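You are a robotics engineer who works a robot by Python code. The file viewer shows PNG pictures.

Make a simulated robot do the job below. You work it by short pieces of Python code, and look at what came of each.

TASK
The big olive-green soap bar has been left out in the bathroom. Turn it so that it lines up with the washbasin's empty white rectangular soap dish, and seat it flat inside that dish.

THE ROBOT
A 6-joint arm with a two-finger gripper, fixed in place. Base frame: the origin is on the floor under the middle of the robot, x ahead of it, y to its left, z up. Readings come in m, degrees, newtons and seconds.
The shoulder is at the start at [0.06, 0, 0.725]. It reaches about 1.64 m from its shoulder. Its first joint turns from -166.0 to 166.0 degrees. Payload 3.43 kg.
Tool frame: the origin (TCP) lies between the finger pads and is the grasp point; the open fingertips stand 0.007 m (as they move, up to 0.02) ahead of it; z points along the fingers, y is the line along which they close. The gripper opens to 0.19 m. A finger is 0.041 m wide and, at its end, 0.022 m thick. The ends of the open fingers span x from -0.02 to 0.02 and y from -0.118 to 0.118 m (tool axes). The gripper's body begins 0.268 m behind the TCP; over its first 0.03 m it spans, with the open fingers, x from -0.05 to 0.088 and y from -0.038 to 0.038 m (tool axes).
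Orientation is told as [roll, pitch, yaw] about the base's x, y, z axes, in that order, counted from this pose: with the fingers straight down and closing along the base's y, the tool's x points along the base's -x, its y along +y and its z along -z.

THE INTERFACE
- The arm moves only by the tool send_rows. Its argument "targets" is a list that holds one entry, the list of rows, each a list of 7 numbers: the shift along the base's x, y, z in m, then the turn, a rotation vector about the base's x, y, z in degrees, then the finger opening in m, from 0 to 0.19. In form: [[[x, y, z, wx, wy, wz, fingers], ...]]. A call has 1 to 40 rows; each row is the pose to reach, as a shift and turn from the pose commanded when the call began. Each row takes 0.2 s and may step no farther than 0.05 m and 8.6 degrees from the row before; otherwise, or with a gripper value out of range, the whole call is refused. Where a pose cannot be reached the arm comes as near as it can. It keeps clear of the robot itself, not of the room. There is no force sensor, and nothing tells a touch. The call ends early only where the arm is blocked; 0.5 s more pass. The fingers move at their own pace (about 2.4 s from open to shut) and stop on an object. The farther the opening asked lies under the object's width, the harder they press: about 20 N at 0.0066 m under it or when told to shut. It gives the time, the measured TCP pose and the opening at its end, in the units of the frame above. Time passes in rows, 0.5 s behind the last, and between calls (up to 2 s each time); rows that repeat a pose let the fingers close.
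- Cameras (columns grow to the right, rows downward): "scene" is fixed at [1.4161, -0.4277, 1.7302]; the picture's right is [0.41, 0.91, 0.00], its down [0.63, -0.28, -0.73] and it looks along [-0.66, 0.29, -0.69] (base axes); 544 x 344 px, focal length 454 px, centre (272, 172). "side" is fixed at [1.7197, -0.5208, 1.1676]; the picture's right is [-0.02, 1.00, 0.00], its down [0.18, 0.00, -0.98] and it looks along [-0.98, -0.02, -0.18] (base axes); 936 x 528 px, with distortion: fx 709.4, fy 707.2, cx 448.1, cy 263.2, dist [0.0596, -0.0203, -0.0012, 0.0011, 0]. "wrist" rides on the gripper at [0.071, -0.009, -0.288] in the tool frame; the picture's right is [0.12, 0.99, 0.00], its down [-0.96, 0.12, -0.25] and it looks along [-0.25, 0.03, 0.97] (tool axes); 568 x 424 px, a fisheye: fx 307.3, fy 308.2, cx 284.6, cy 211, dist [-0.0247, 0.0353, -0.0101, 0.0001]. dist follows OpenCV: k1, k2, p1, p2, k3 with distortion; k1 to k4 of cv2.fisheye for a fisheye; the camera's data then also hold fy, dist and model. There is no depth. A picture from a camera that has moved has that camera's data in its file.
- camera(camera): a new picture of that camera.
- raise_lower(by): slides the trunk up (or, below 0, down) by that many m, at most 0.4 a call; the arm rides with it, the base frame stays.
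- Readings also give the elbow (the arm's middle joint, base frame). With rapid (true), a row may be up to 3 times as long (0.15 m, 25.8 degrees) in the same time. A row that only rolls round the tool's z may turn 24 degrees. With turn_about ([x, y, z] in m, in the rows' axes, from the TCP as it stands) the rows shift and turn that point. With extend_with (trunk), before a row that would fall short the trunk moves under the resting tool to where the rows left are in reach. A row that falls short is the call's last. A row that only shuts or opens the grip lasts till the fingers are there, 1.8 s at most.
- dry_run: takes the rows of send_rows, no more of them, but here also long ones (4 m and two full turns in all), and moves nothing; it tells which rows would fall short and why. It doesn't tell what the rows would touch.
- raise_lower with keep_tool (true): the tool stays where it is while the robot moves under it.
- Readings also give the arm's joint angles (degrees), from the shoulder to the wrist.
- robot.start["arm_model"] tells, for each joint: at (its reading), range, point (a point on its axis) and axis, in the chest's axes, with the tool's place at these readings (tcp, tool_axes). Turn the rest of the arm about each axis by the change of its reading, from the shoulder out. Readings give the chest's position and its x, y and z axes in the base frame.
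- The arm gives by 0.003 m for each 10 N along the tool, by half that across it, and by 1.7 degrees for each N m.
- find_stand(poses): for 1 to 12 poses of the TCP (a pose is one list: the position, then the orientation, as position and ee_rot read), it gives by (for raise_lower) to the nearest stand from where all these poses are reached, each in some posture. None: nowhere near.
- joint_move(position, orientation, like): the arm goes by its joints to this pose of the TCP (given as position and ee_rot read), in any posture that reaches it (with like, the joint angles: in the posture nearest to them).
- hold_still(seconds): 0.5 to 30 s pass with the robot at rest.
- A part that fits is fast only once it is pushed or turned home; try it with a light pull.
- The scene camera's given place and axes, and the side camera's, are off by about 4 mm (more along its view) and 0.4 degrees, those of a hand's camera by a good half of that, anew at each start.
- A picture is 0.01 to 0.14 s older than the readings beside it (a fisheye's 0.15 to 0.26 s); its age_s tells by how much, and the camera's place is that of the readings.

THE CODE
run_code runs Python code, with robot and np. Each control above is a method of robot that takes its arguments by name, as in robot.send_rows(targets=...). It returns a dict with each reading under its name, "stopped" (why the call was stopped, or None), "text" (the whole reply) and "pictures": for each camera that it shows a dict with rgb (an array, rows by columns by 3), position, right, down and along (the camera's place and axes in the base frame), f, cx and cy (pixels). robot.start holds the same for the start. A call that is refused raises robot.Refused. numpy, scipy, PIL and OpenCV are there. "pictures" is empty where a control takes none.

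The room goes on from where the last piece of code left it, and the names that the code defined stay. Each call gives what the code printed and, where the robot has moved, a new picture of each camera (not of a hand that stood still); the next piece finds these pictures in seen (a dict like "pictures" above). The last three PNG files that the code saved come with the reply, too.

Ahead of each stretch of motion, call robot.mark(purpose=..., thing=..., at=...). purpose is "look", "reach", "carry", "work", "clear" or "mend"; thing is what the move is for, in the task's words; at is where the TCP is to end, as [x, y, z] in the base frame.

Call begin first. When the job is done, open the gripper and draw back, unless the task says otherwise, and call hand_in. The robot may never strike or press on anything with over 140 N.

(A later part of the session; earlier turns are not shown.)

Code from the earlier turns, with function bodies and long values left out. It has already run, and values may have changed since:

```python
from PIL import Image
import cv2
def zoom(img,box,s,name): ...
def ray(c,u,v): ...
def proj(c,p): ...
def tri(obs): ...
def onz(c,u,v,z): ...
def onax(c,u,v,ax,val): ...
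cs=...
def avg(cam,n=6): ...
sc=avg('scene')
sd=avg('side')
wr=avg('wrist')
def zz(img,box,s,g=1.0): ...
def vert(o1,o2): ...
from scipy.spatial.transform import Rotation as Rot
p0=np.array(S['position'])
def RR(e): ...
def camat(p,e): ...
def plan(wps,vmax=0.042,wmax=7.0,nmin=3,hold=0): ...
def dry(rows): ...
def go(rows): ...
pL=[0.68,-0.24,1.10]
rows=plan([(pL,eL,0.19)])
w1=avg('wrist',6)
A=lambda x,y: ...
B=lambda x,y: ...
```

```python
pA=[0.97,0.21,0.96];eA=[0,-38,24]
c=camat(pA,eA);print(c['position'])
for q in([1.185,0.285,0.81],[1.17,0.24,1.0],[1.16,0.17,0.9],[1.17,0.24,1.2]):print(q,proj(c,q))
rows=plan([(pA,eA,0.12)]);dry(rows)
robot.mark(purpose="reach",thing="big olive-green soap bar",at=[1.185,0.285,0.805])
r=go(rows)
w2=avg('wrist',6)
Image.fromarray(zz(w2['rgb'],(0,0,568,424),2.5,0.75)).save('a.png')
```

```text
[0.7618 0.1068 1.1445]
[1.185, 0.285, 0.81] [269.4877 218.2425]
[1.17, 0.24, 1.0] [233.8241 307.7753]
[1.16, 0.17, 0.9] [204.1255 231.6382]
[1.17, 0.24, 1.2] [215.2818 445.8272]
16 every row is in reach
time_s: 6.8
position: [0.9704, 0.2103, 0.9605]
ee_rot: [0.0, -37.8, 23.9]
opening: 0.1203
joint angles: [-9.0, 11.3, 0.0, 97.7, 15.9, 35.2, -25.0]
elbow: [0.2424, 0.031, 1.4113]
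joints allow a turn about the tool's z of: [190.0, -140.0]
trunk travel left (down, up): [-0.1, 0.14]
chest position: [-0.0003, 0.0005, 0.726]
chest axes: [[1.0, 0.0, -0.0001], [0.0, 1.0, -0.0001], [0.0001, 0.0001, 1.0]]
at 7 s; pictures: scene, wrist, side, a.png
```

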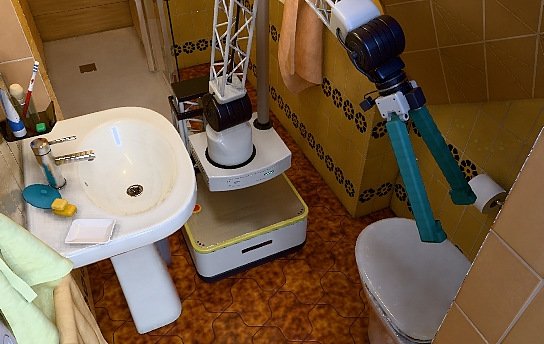

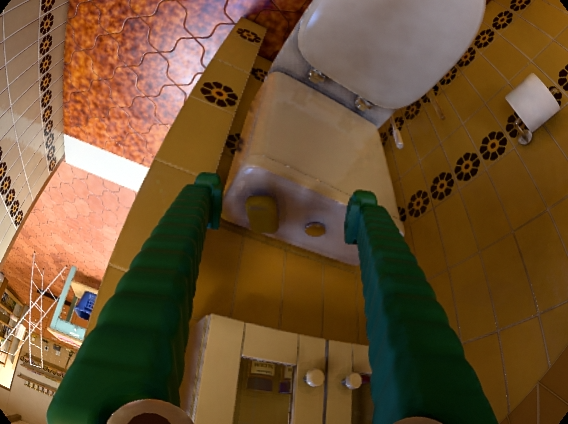

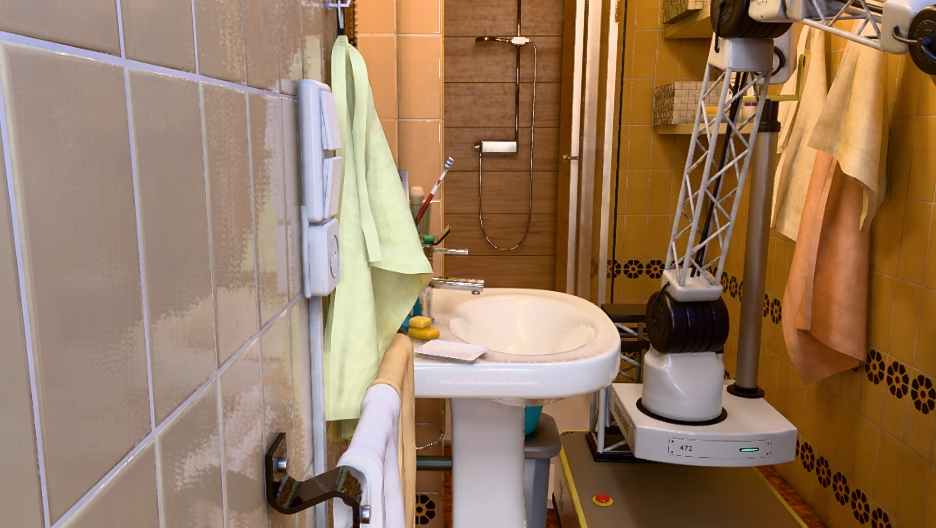

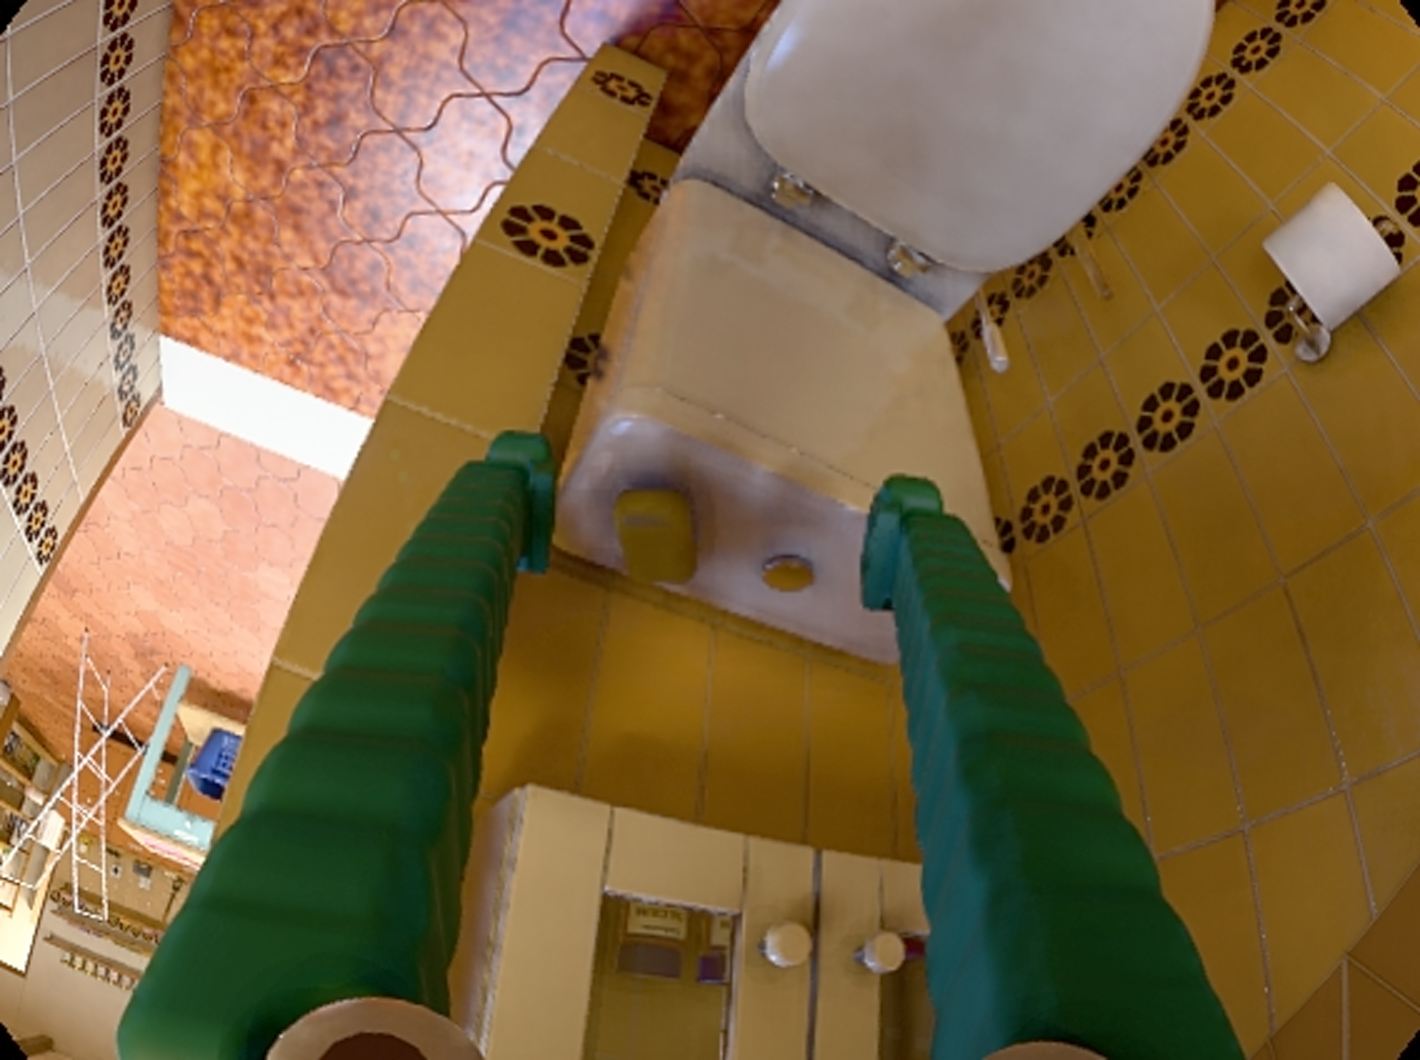

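```python
C=lambda x,y:(w2,x/2.5-.5,y/2.5-.5)
print('button',tri([A(648,652),C(788,573)]),tri([A(648,652),B(372,850),C(788,573)]))
print('flower',tri([A(1113,522),C(1047,510)]))
print('cab corner',tri([A(333,1015),C(527,785)]))
print('cab mid',tri([A(733,1175),C(818,850)]))
print('stub base',tri([(w1,652/2.5,474/2.5),C(607,44)]),tri([(w1,686/2.5,498/2.5),C(668,72)]))
print('stub joint in',tri([A(268,392),C(541,452)]),'out',tri([A(38,230),C(388,398)]),tri([(w1,555/2.5,938/2.5),C(272,660)]))
print('stub flower',tri([(w1,641/2.5,672/2.5),C(548,236)]))
print('hinge',tri([(w1,836/2.5,714/2.5),C(908,258)]))
Image.fromarray(np.hstack([zz(w2['rgb'],(235,185,290,245),14,0.6),zz(w1['rgb'],(262,335,297,373),22,0.6)[:836].repeat(1,0)[:840] if False else np.pad(zz(w1['rgb'],(262,335,297,373),22,0.6),((0,4),(0,0),(0,0)))])).save('a.png')
```

```text
button (array([1.1498, 0.3628, 0.821 ]), [0.0022, 0.0022]) (array([1.1636, 0.373 , 0.8085]), [0.0056, 0.0042, 0.0018])
flower (array([1.1274, 0.6907, 0.6185]), [0.0003, 0.0003])
cab corner (array([1.1351, 0.2006, 1.0287]), [0.0028, 0.0028])
cab mid (array([1.1268, 0.3777, 1.0315]), [0.0046, 0.0046])
stub base (array([1.1418, 0.0576, 0.0625]), [0.0046, 0.0046]) (array([1.1531, 0.1568, 0.013 ]), [0.001, 0.001])
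stub joint in (array([1.151 , 0.1651, 0.8056]), [0.0048, 0.0048]) out (array([1.147 , 0.0558, 0.8111]), [0.0012, 0.0012]) (array([1.1484, 0.0559, 1.0049]), [0.0032, 0.0032])
stub flower (array([1.1458, 0.1101, 0.5691]), [0.0009, 0.0009])
hinge (array([1.032 , 0.4265, 0.4862]), [0.0001, 0.0001])
at 7 s; pictures: a.png
```

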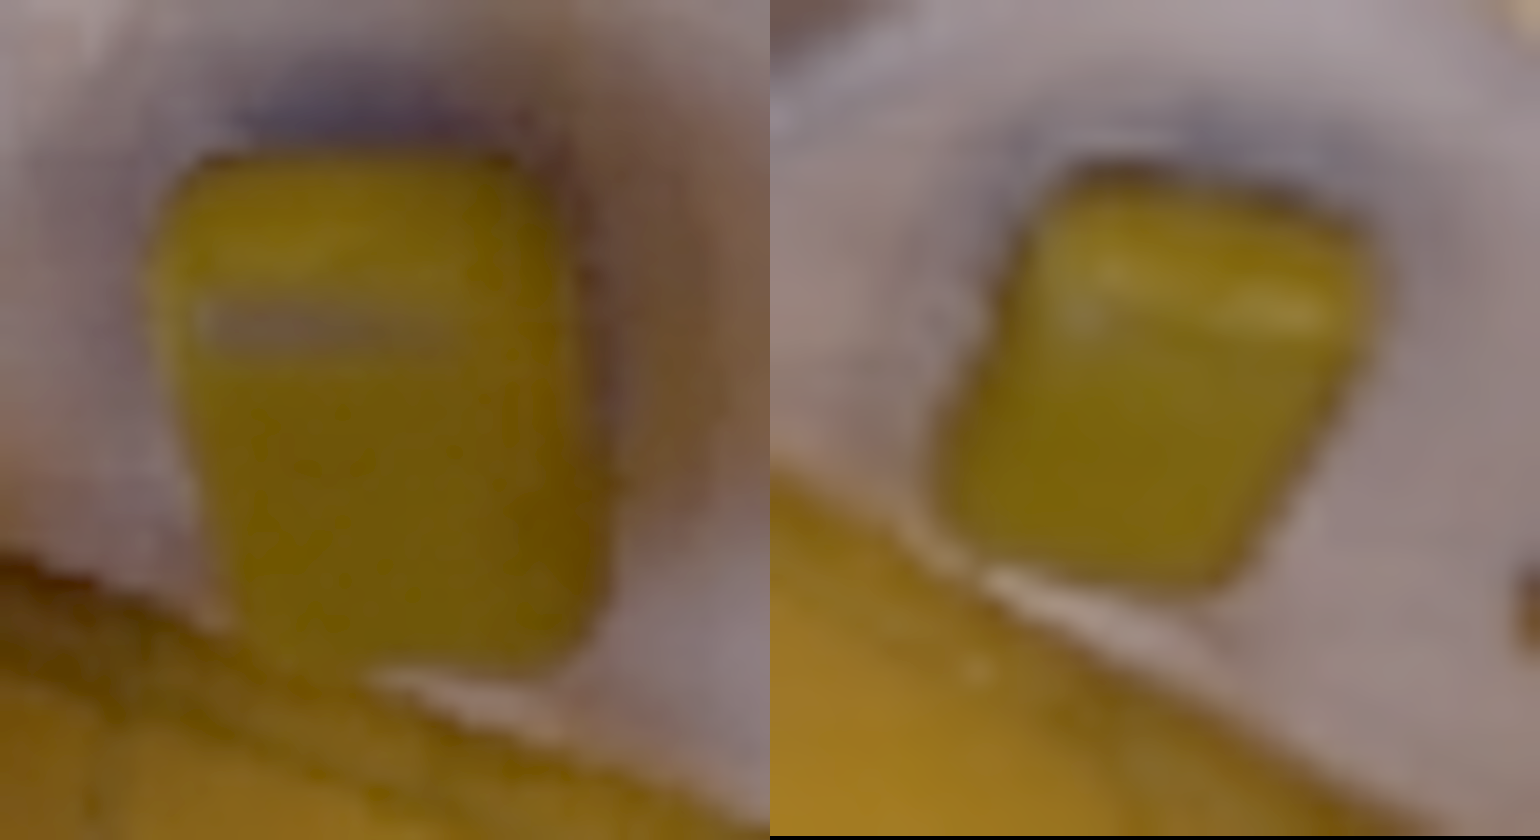

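```python
from scipy.optimize import least_squares
from scipy.ndimage import map_coordinates
def outline(c,cen,rmax,n=48,skip=None,rmin=3):
    im=c['rgb'].astype(float);s=im[...,2]/(im[...,1]+1)
    pts=[]
    for a in np.linspace(0,2*np.pi,n,endpoint=False):
        t=np.arange(rmin,rmax,0.1);u=cen[0]+t*np.cos(a);v=cen[1]+t*np.sin(a)
        b=map_coordinates(im[...,2],[v,u],order=1);q=map_coordinates(s,[v,u],order=1)
        # from outside in: last index where still bar-coloured
        idx=np.where(q<0.25)[0]
        if len(idx)==0:continue
        i=idx[-1]
        if i>len(t)-32:continue
        hi=b[i+30];lo=b[max(i-15,0)]
        if hi<45:continue
        j=i-15+np.argmax(b[max(i-15,0):]>(hi+lo)/2)
        pts.append((u[j],v[j]))
    return np.array(pts)
o2=outline(w2,(262,216),26);o1=outline(w1,(279.3,351.8),16)
def sdf(P_,q):
    x,y,z,yaw,a,b,h,r=q[:8];c_,s_=np.cos(np.radians(yaw)),np.sin(np.radians(yaw))
    d=P_-np.array([x,y,z]);l=np.stack([d[...,0]*c_+d[...,1]*s_,-d[...,0]*s_+d[...,1]*c_,d[...,2]],-1)
    e=np.abs(l)-(np.array([a,b,h])-r)
    return np.linalg.norm(np.maximum(e,0),axis=-1)+np.minimum(e.max(-1),0)-r
def silres(q,c,pts):
    out=[]
    for u,v in pts:
        o,d=ray(c,u,v);t0=(np.array(q[:3])-o)@d;t=t0+np.linspace(-.07,.07,281)
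        out.append(sdf(o+t[:,None]*d,q).min()/t0*307)
    return np.array(out)
q0=[1.145,0.24,0.83,33,0.04,0.025,0.013,0.007]
f=least_squares(lambda q:np.r_[silres(q,w2,o2),silres(q,w1,o1),(q[7]-0.007)/0.003],q0,loss='soft_l1',f_scale=0.4,x_scale=[.01,.01,.01,5,.01,.01,.01,.01],diff_step=1e-4)
qb=f.x;print(qb,np.abs(f.fun).mean(),len(o1),len(o2))
def drawpts(c,box,s,pts,g=0.6):
    im=zz(c['rgb'],box,s,g).copy()
    for u,v in pts:cv2.circle(im,(int((u+.5-box[0])*s),int((v+.5-box[1])*s)),3,(255,0,0),-1)
    return im
Image.fromarray(np.hstack([drawpts(w2,(235,185,290,245),14,o2),drawpts(w1,(259,333,299,373),21,o1)])).save('a.png')
```

```text
[ 1.1619  0.2631  0.8258 32.7585  0.0411  0.0243  0.0141  0.0069] 0.26523330735932293 38 10
at 7 s; pictures: a.png
```

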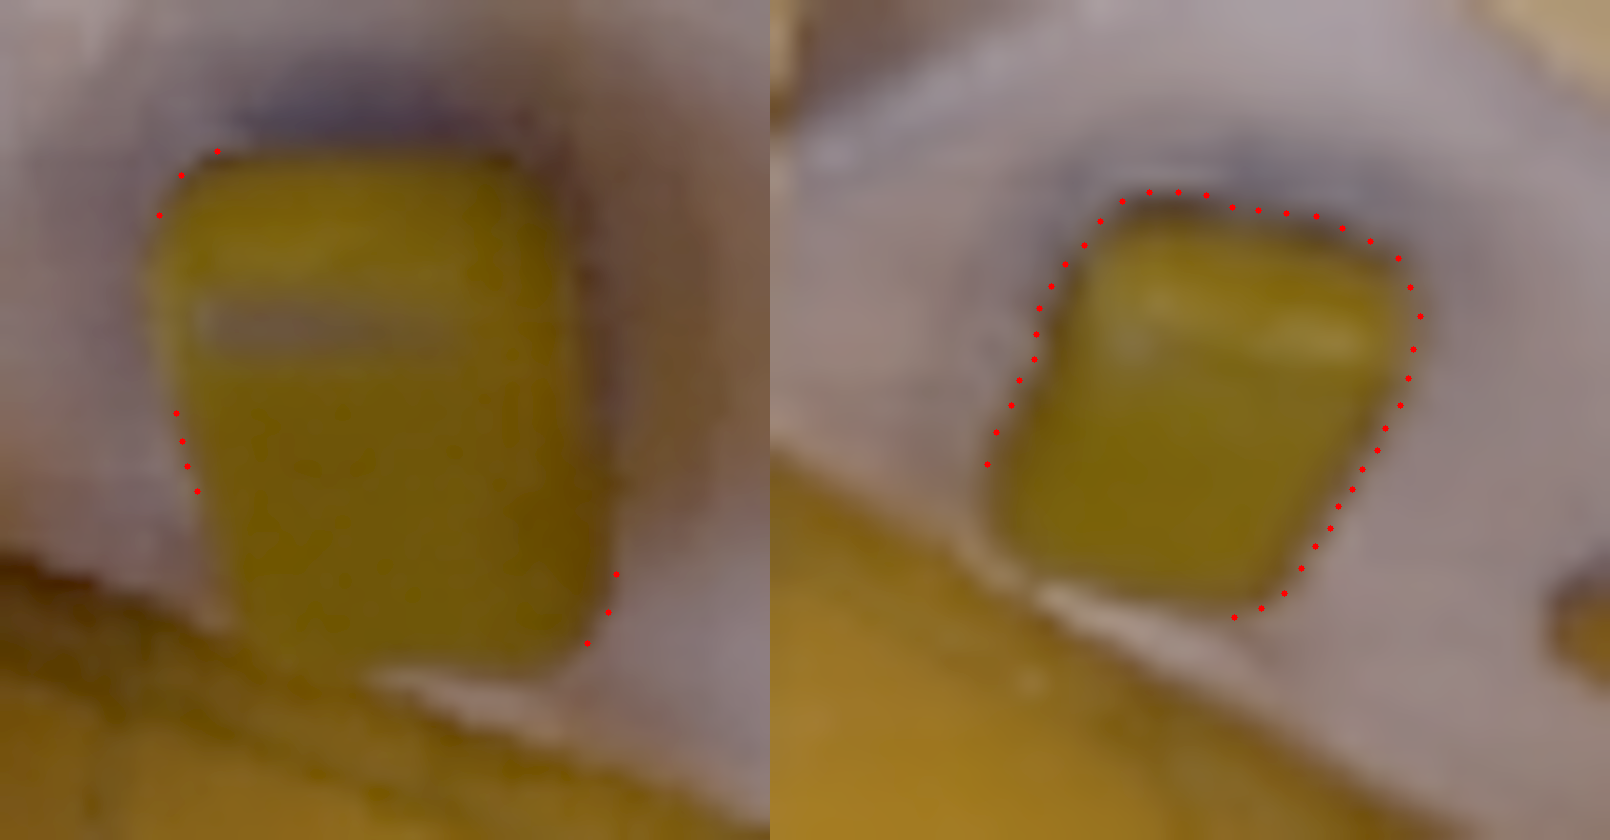

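```python
def flowers(c,thr=None):
    im=c['rgb'].astype(np.float32);g=im[...,1]
    bg=cv2.morphologyEx(g,cv2.MORPH_CLOSE,np.ones((15,15),np.uint8))
    m=((g<0.45*bg)&(bg>35)).astype(np.uint8)
    m2=cv2.morphologyEx(m,cv2.MORPH_CLOSE,np.ones((3,3),np.uint8))
    n,lab,st,ce=cv2.connectedComponentsWithStats(m2)
    return [(ce[i],st[i]) for i in range(1,n) if 50<st[i][4]<700 and st[i][2]<45 and st[i][3]<45]
Image.fromarray(zz(w2['rgb'],(380,0,568,240),6,0.7)).save('a.png')
Image.fromarray(zz(w1['rgb'],(330,80,568,380),5,0.7)).save('b.png')
Image.fromarray(zz(sc['rgb'],(280,70,520,270),6,0.7)).save('c.png')
for nm,c,L in(('wr',wr,[(1345,890),(1368,848),(1390,802),(1411,755)]),('w1',w1,[(883,870),(929,848),(1170,713),(1219,681),(1266,648),(1312,614)]),('w2',w2,[(1047,510),(1105,466),(1168,416),(1233,364)]),('sc',sc,[(1046,315),(1085,350),(1127,388),(1170,425)])):
    print(nm,[onax(c,u/2.5-.5,v/2.5-.5,1,0.763) for u,v in L])
```

```text
wr [array([1.1722, 0.763 , 0.5556]), array([1.0716, 0.763 , 0.5577]), array([0.9702, 0.763 , 0.5572]), array([0.8718, 0.763 , 0.5576])]
w1 [array([1.169 , 0.763 , 0.5664]), array([1.0682, 0.763 , 0.5646]), array([0.5758, 0.763 , 0.5584]), array([0.4758, 0.763 , 0.5574]), array([0.3769, 0.763 , 0.5554]), array([0.2768, 0.763 , 0.5533])]
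w2 [array([1.1726, 0.763 , 0.5532]), array([1.0755, 0.763 , 0.5523]), array([0.9755, 0.763 , 0.5507]), array([0.8772, 0.763 , 0.5507])]
sc [array([0.2602, 0.763 , 0.5491]), array([0.3634, 0.763 , 0.5495]), array([0.4668, 0.763 , 0.5494]), array([0.5638, 0.763 , 0.5523])]
at 7 s; pictures: a.png, b.png, c.png
```

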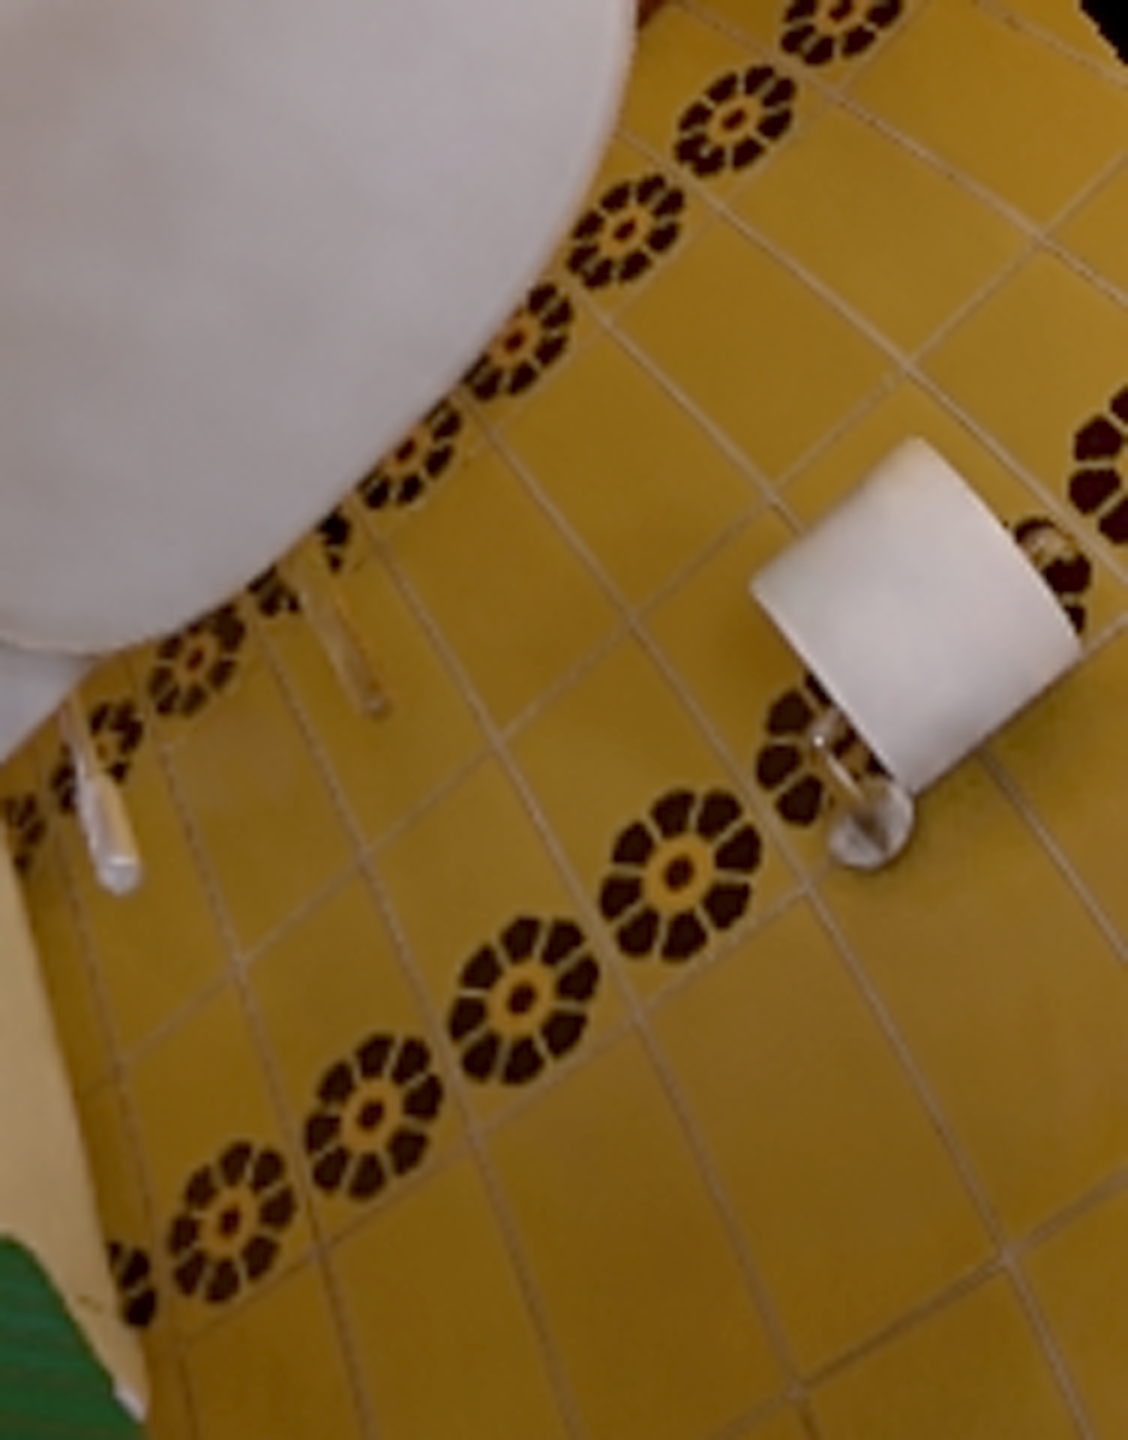

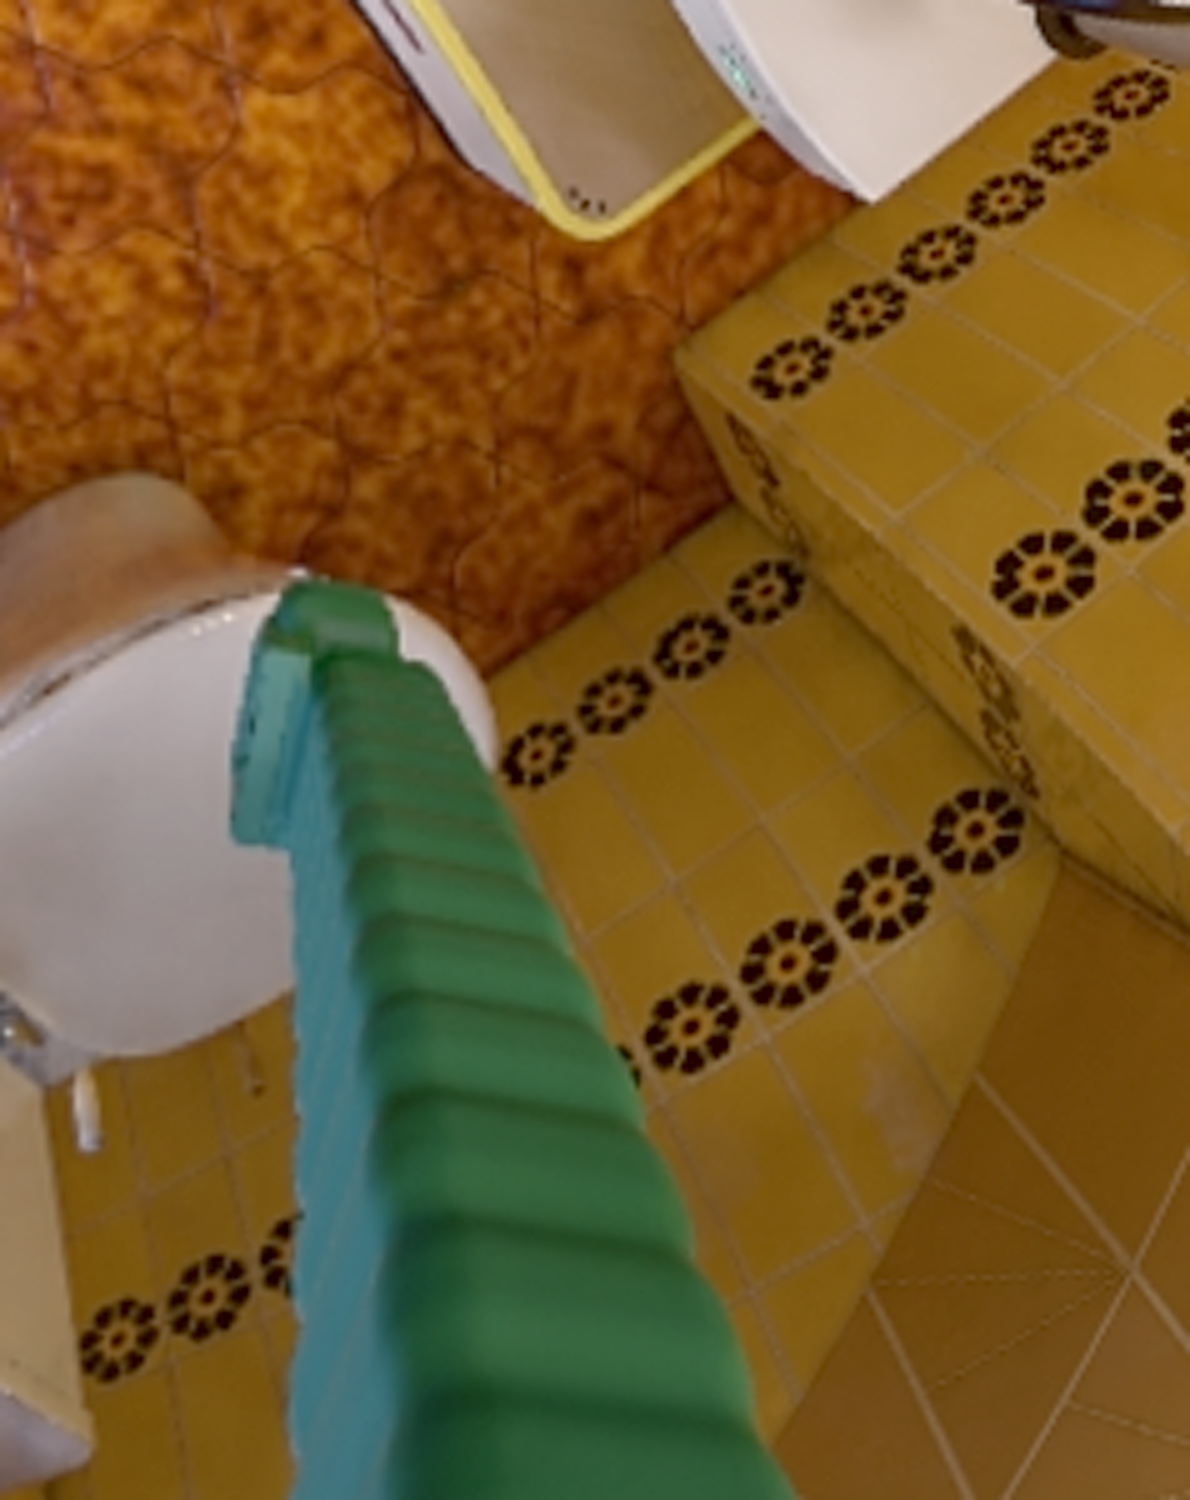

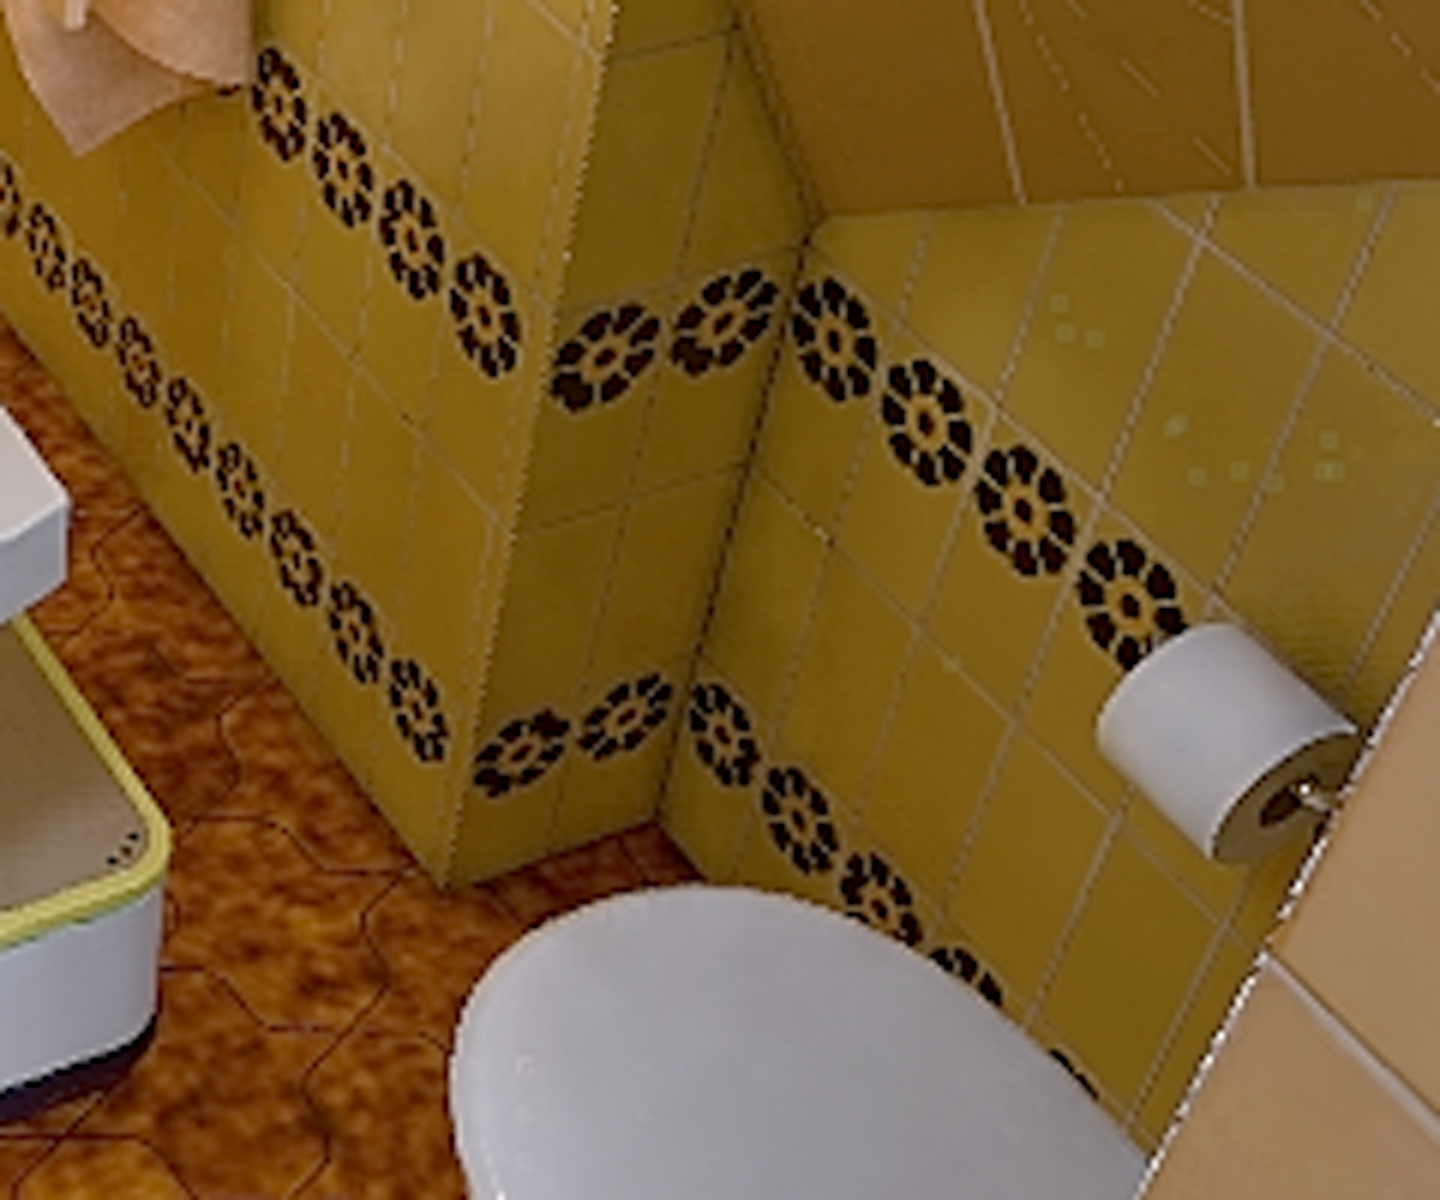

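```python
cams={'wr':wr,'w1':w1,'w2':w2,'sc':sc,'sd':sd}
def px(o,s):return lambda x,y:(o[0]+x/s-.5,o[1]+y/s-.5)
a_=px((380,0),6);b_=px((330,80),5);c_=px((280,70),6);f_=px((0,0),2.5);B_=px((470,310),9);A_=px((230,290),9)
G=[]  # cam, uv, wall, weight
for q in[(612,412),(692,260),(771,100)]:G.append(('wr',B_(*q),0,1))
for q in[(1411,755),(1356,397),(1347,444),(1338,491),(1328,537)]:G.append(('wr',f_(*q),0,.6))
G.append(('wr',f_(1299,313),1,.6))
for q in[(119,1338),(208,1297),(691,1027),(789,963),(884,896),(975,830),(766,590),(691,646),(615,701),(538,754)]:G.append(('w1',b_(*q),0,1))
for q in[(1043,573),(1133,499),(791,368),(866,310),(937,253),(1005,199),(1070,146),(1131,95)]:G.append(('w1',b_(*q),1,1))
for q in[(231,1221),(371,1115),(522,997),(680,873),(196,659),(514,341),(625,230),(735,119),(840,10)]:G.append(('w2',a_(*q),0,1))
for q in[(834,341),(926,423),(1024,511),(1131,606),(724,733),(798,819),(879,907)]:G.append(('sc',c_(*q),0,1))
for q in[(485,316),(412,240),(343,169),(278,103),(418,708),(356,632),(296,558),(240,490),(189,425),(138,362)]:G.append(('sc',c_(*q),1,1))
s_=px((580,0),2.5)
for q in[(737,918),(793,949),(857,985),(568,1142),(608,1180),(652,1221),(701,1266)]:G.append(('sd',s_(*q),1,.7))
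GG=[]
for nm,uv,w,wt in G:
    p=onax(cams[nm],*uv,1,(0.763,0.567)[w]);x0=(0.272,0.145)[w]
    i=round((p[0]-x0)/0.1);GG.append((nm,uv,w,wt,i,int(p[2]>0.35)));print(nm,w,p,i)
```

```text
wr 0 [1.1713 0.763  0.5549] 9
wr 0 [1.0715 0.763  0.5551] 8
wr 0 [0.9724 0.763  0.5561] 7
wr 0 [0.8718 0.763  0.5576] 6
wr 0 [0.2737 0.763  0.1585] 0
wr 0 [0.3735 0.763  0.1562] 1
wr 0 [0.4732 0.763  0.1581] 2
wr 0 [0.5718 0.763  0.1605] 3
wr 1 [0.1456 0.567  0.1439] 0
w1 0 [1.1655 0.763  0.5657] 9
w1 0 [1.0683 0.763  0.5656] 8
w1 0 [0.5754 0.763  0.5598] 3
w1 0 [0.4755 0.763  0.5589] 2
w1 0 [0.3755 0.763  0.5566] 1
w1 0 [0.2772 0.763  0.5556] 0
w1 0 [0.2785 0.763  0.1583] 0
w1 0 [0.3788 0.763  0.1611] 1
w1 0 [0.4778 0.763  0.1637] 2
w1 0 [0.5757 0.763  0.1647] 3
w1 1 [0.1492 0.567  0.5418] 0
w1 1 [0.0472 0.567  0.5406] -1
w1 1 [0.1517 0.567  0.1395] 0
w1 1 [0.0497 0.567  0.138 ] -1
w1 1 [-0.0524  0.567   0.1353] -2
w1 1 [-0.1534  0.567   0.1346] -3
w1 1 [-0.2558  0.567   0.1333] -4
w1 1 [-0.358   0.567   0.1316] -5
w2 0 [1.1732 0.763  0.5508] 9
w2 0 [1.0754 0.763  0.5501] 8
w2 0 [0.9758 0.763  0.5495] 7
w2 0 [0.8767 0.763  0.5507] 6
w2 0 [1.0747 0.763  0.1515] 8
w2 0 [0.7774 0.763  0.1492] 5
w2 0 [0.677  0.763  0.1494] 4
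w2 0 [0.5769 0.763  0.1494] 3
w2 0 [0.4783 0.763  0.1478] 2
sc 0 [0.2647 0.763  0.5478] 0
sc 0 [0.3658 0.763  0.5487] 1
sc 0 [0.4661 0.763  0.5491] 2
sc 0 [0.5674 0.763  0.5502] 3
sc 0 [0.2638 0.763  0.1491] 0
sc 0 [0.3629 0.763  0.1456] 1
sc 0 [0.4632 0.763  0.1471] 2
sc 1 [0.1211 0.567  0.5307] 0
sc 1 [0.0185 0.567  0.5309] -1
sc 1 [-0.0851  0.567   0.5304] -2
sc 1 [-0.1891  0.567   0.5292] -3
sc 1 [0.1188 0.567  0.1241] 0
sc 1 [0.017  0.567  0.1223] -1
sc 1 [-0.0877  0.567   0.1209] -2
sc 1 [-0.1912  0.567   0.1184] -3
sc 1 [-0.2913  0.567   0.1193] -4
sc 1 [-0.3966  0.567   0.1181] -5
sd 1 [-0.1461  0.567   0.5502] -3
sd 1 [-0.0483  0.567   0.5507] -2
sd 1 [0.0518 0.567  0.5507] -1
sd 1 [-0.4494  0.567   0.1497] -6
sd 1 [-0.3486  0.567   0.149 ] -5
sd 1 [-0.2478  0.567   0.1492] -4
sd 1 [-0.1463  0.567   0.15  ] -3
at 7 s; pictures: none, as the robot has not moved
```

```python
F={} # free features
for k,(a,b,c) in enumerate(cs):F['dish%d'%k]=[('sc',(a[0]-.5,a[1]-.5),.7),('sd',(b[0]-.5,b[1]-.5),.7),('wr',(c[0]-.5,c[1]-.5),.7)]
F['green']=[('sc',(245/6-.5,40+518/6-.5),.5),('sd',(395+337/10-.5,165+712/10-.5),.5),('wr',(110+918/6-.5,112/6-.5),.5)]
F['brush']=[('sc',(36.8-.5,55+7.2-.5),.7),('sd',(370+322/4-.5,150+35/4-.5),.7)]
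F['button']=[('w1',A_(648,652),1),('wr',B_(372,850),1),('w2',f_(788,573),1)]
F['cab']=[('w1',A_(333,1015),.7),('w2',f_(527,785),.7)]
F['stubfl']=[('w1',f_(641,672),.8),('w2',f_(548,236),.8)]
F['stubj']=[('w1',A_(38,230),.6),('w2',f_(388,398),.6)]
F['stubj2']=[('w1',f_(555,938),.6),('w2',f_(272,660),.6)]
F['drain']=[('sc',f_(336,476),.5),('wr',f_(884,229),.5)]
F['plug']=[('sc',(263/6-.5,40+910/6-.5),.7),('wr',(160+381/5-.5,540/5-.5),.7)]
F['towel']=[('sc',f_(184,662),.3),('sd',(432,273),.3),('wr',f_(627,930),.2)]
def adj(c,d,mount=None):
    c=dict(c);M=np.array([c['right'],c['down'],c['along']]).T
    d=np.array(d)+(0 if mount is None else mount)
    M2=M@Rot.from_rotvec(d[3:],degrees=True).as_matrix()
    c['position']=np.array(c['position'])+M@d[:3];c['right'],c['down'],c['along']=M2.T;return c
def BA(cams,F,GG,extra=None,x_extra=None):
    names=list(cams);fn=list(F)
    X0=np.array([tri([(cams[n],*uv) for n,uv,w in F[k]])[0] for k in fn])
    nx=0 if x_extra is None else len(x_extra)
    def un(x):
        m=x[:6];D=x[6:6+6*len(names)].reshape(-1,6);o=6+6*len(names);g=x[o:o+7];X=x[o+7:o+7+3*len(fn)].reshape(-1,3)
        cc={n:adj(cams[n],D[i],m if n[0]=='w' else None) for i,n in enumerate(names)}
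        return m,D,g,X,cc,x[o+7+3*len(fn):]
    def res(x):
        m,D,g,X,cc,xe=un(x);r=[m[:3]/0.0015,m[3:]/0.2]
        for i,n in enumerate(names):
            r+=[D[i,:3]/0.0007,D[i,3:]/0.12] if n[0]=='w' else [D[i,:3]/np.array([.003,.003,.006]),D[i,3:]/0.35]
        r.append([g[6]/0.3,(g[4]-0.55)/0.01])
        for nm,uv,w,wt,i,up in GG:
            p=Rot.from_euler('z',g[6],degrees=True).apply([g[2*w]+0.1*i,g[2*w+1],g[4]-0.4*(1-up)])
            r.append((proj(cc[nm],p)-uv)*wt/0.35)
        for k,p in zip(fn,X):
            for n,uv,w in F[k]:r.append((proj(cc[n],p)-uv)*w/0.45)
        if extra:r.append(extra(cc,xe))
        return np.concatenate(r)
    x0=np.r_[np.zeros(6+6*len(names)),[0.272,0.763,0.145,0.555,0.55,0,0],X0.ravel(),[] if x_extra is None else x_extra]
    f=least_squares(res,x0,loss='soft_l1',f_scale=1.5,x_scale='jac',max_nfev=40)
    m,D,g,X,cc,xe=un(f.x);print('rms',np.sqrt((f.fun**2).mean()),'mount',m,'grid',g)
    for n,d in zip(names,D):print(n,d)
    for k,p in zip(fn,X):print(k,p)
    return m,cc,dict(zip(fn,X)),xe
mount,cc,XF,_=BA(cams,F,GG)
e_=px((235,185),14)
o2=np.array([e_(*q) for q in[(217,152),(182,176),(158,216),(147,270),(152,320),(165,370),(177,413),(188,466),(200,510),(222,590),(300,150),(400,150),(490,153),(535,175),(560,225),(575,300),(595,420),(610,500),(615,570),(606,615),(580,652),(540,672),(480,671),(410,665)]])
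f=least_squares(lambda q:np.r_[silres(q,cc['w2'],o2),silres(q,cc['w1'],o1)+0.2,(q[7]-0.007)/0.003],qb,loss='soft_l1',f_scale=0.4,x_scale=[.01,.01,.01,5,.01,.01,.01,.01],diff_step=1e-4)
qb=f.x;print('bar',qb,np.abs(f.fun).mean())
```

```text
rms 0.5415664141283834 mount [ 0.0005 -0.0002 -0.0005 -0.0189 -0.0908  0.1609] grid [  0.2802   0.7674   0.1562   0.5569   0.5488 -58.5201   0.1479]
wr [ 0.0002 -0.      0.0001 -0.0832 -0.0548 -0.141 ]
w1 [-0.0003 -0.0002 -0.0001  0.3564 -0.071   0.1739]
w2 [ 0.0001  0.0002 -0.0001 -0.107   0.0997  0.0377]
sc [ 0.0009  0.0014  0.0001 -0.1541  0.3151 -0.0074]
sd [-0.001   0.0005  0.0017 -0.0088 -0.1417  0.1196]
dish0 [ 0.4768 -0.5825  0.7987]
dish1 [ 0.5219 -0.4824  0.7979]
dish2 [ 0.5916 -0.512   0.7972]
dish3 [ 0.5456 -0.6128  0.7978]
green [ 0.2475 -0.6013  0.9563]
brush [ 0.1919 -0.5559  1.1149]
button [1.1739 0.38   0.7998]
cab [1.1434 0.202  1.0241]
stubfl [1.1607 0.112  0.5452]
stubj [1.1558 0.0552 0.8015]
stubj2 [1.1566 0.0539 0.9989]
drain [ 0.2827 -0.4113  0.6577]
plug [ 0.3657 -0.6431  0.8267]
towel [ 0.7794 -0.5677  0.9807]
bar [ 1.1748  0.268   0.8124 33.0747  0.0409  0.0258  0.0158  0.0097] 0.28122573787536675
at 7 s; pictures: none, as the robot has not moved
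```

```python
Image.fromarray(np.vstack([zz(sd['rgb'],(405,330,495,372),14,1.6),zz(sc['rgb'],(45,208,135,255),14,1.8)])).save('a.png')
Image.fromarray(zz(wr['rgb'],(238,165,322,242),14,2.5)).save('b.png')
sc2=avg('scene',4)
im1=zz(sc2['rgb'],(405,165,490,250),8,0.7).copy();im2=zz(sd['rgb'],(490,150,545,205),12,0.7).copy()
im2=np.pad(im2,((0,20),(0,0),(0,0)))
Image.fromarray(np.hstack([im1,im2])).save('c.png')
for dy in(0.095,0.118):
    for dx in(-.02,.02):print((proj(cc['sd'],p0+[dx,dy,0])+.5-[490,150])*12,(proj(cc['sd'],p0+[dx,dy,-0.007])+.5-[490,150])*12)
```

```text
[211.1195 480.8031] [210.4641 528.1117]
[226.8669 502.4588] [226.1745 551.2618]
[367.1528 480.4795] [366.3286 527.8215]
[387.9399 502.1354] [387.0678 550.9742]
at 7 s; pictures: a.png, b.png, c.png
```

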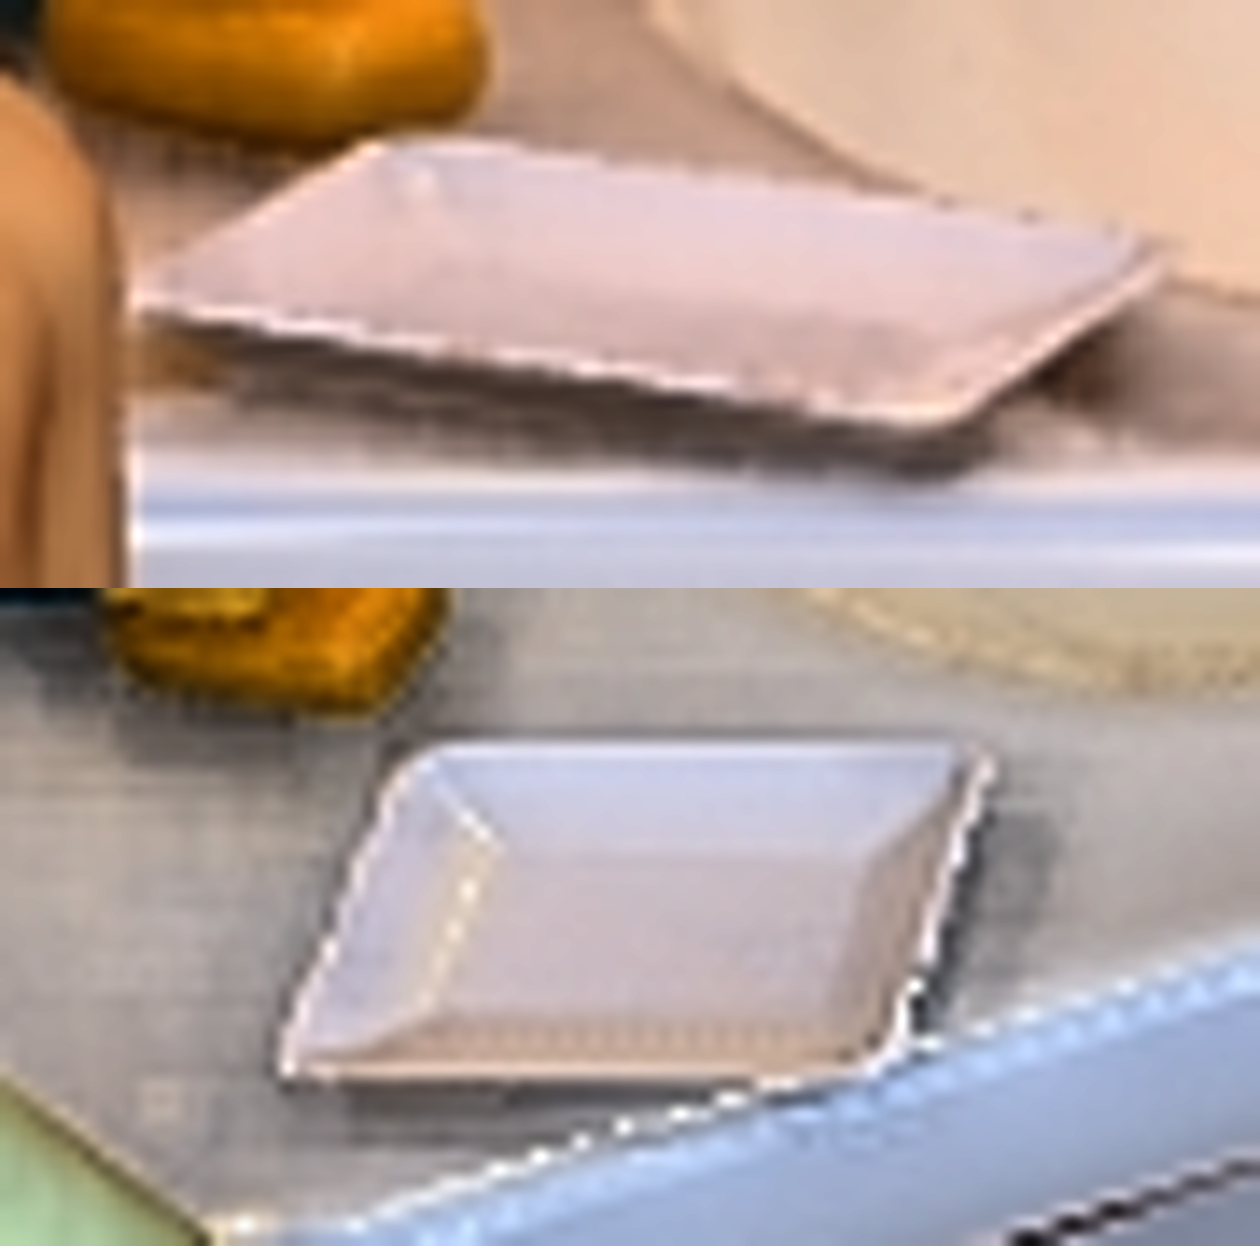

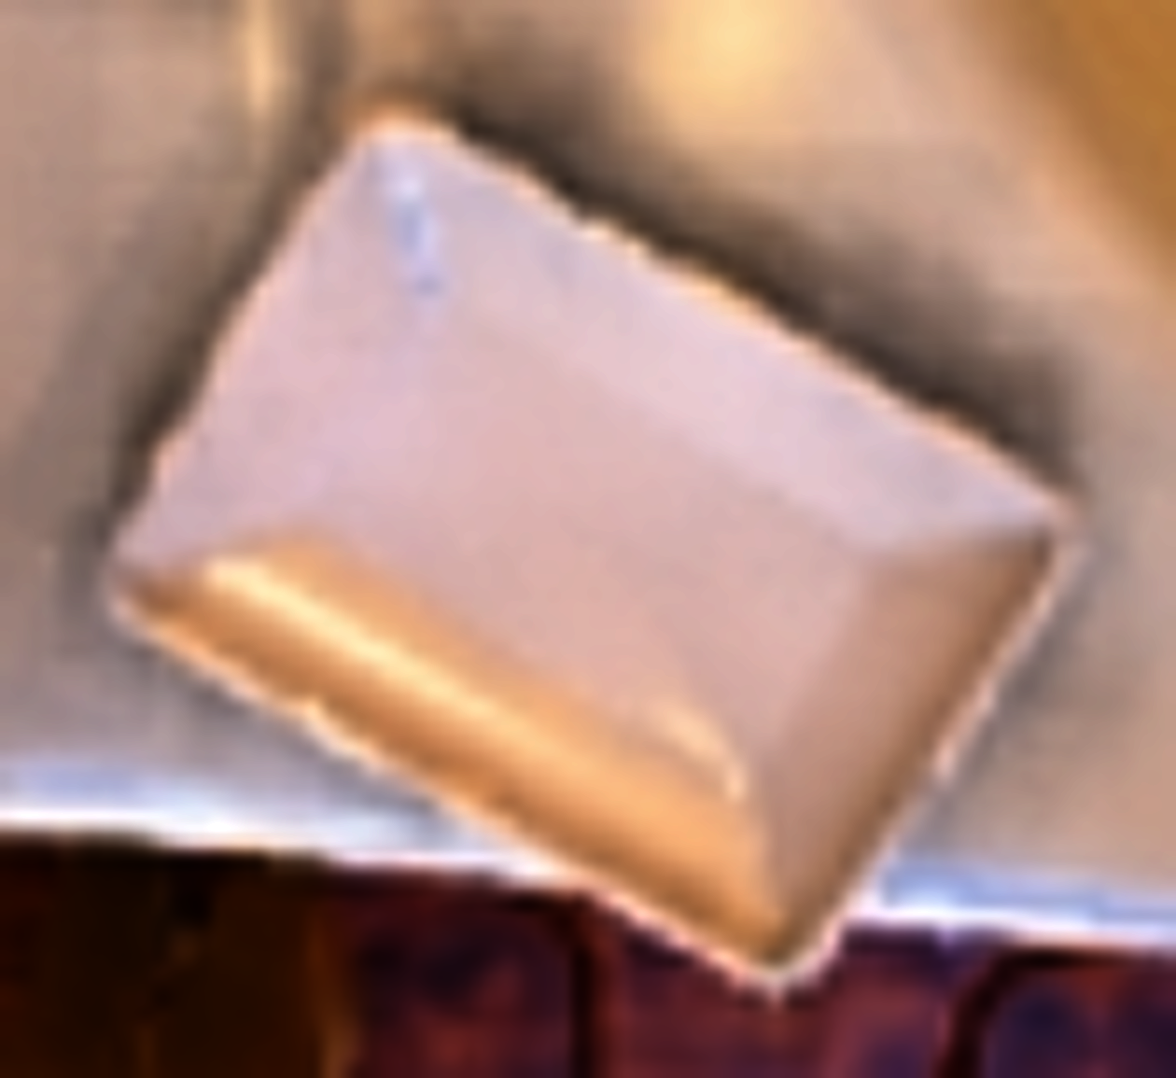

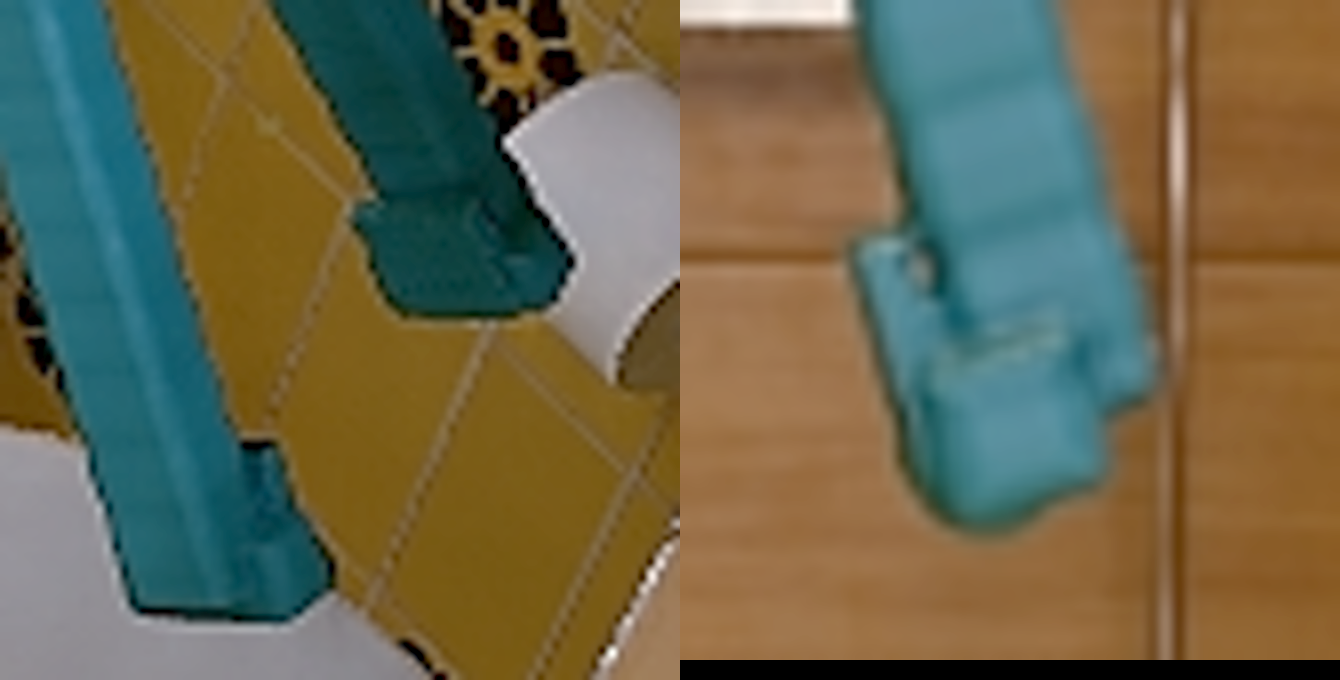

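```python
ps=px((45,208),14);pd=px((405,330),14);pw=px((238,165),14)
def segres(c,uv,a,b):
    A2,B2=proj(c,a),proj(c,b);d=(B2-A2)/np.linalg.norm(B2-A2);return d[0]*(uv[1]-A2[1])-d[1]*(uv[0]-A2[0])
def rect(x,y,yaw,a,b,z):
    u=np.array([np.cos(np.radians(yaw)),np.sin(np.radians(yaw)),0]);v=np.array([-u[1],u[0],0]);c=np.array([x,y,z])
    return [c-a*u+b*v,c+a*u+b*v,c+a*u-b*v,c-a*u-b*v]   # far-left, far-right, near-right, near-left
rim=[('sc',0,[ps(500,742-588),ps(900,742-588)]),('sc',1,[ps(980,815-588),ps(925,1000-588)]),('sc',2,[ps(400,1078-588),ps(750,1078-588)]),('sc',3,[ps(365,835-588),ps(295,1000-588)]),
('sd',0,[pd(550,152),pd(1000,222)]),('sd',1,[pd(1130,300),pd(1000,392)]),('sd',2,[pd(250,326),pd(800,418)]),('sd',3,[pd(330,165),pd(200,250)]),
('wr',0,[pw(520,178),pw(980,445)]),('wr',1,[pw(1040,620),pw(900,835)]),('wr',2,[pw(200,665),pw(680,945)]),('wr',3,[pw(320,190),pw(160,460)])]
flo=[('sc',0,[ps(560,851-588),ps(820,853-588)]),('sc',1,[ps(858,890-588),ps(830,990-588)]),('sc',2,[ps(480,1013-588),ps(780,1012-588)]),('sc',3,[ps(492,880-588),ps(445,985-588)]),
('wr',0,[pw(520,350),pw(800,515)]),('wr',1,[pw(845,610),pw(790,715)]),('wr',2,[pw(380,570),pw(640,715)])]
def dres(q,cc=cc):
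    R1=rect(*q[:3],q[3],q[4],q[5]);R2=rect(*q[:3],q[6],q[7],q[8]);r=[]
    for L,R_,w in((rim,R1,1),(flo,R2,.5)):
        for n,k,U in L:
            for uv in U:r.append(w*segres(cc[n],uv,R_[k],R_[(k+1)%4]))
    return np.array(r)
f=least_squares(dres,[0.534,-0.547,65.7,0.055,0.038,0.798,0.04,0.025,0.788],x_scale=[.01,.01,5]+[.01]*6);qd=f.x;print(qd,np.abs(f.fun).mean())
print('deck',tri([(cc['sc'],*px((0,40),6)(345,868)),(cc['wr'],*px((160,0),5)(495,400))]))
```

```text
[ 0.5335 -0.5479 65.7807  0.0567  0.0401  0.7977  0.0351  0.0181  0.7903] 0.23701692286896534
deck (array([ 0.3066, -0.6138,  0.788 ]), [0.0001, 0.0001])
at 7 s; pictures: none, as the robot has not moved
```

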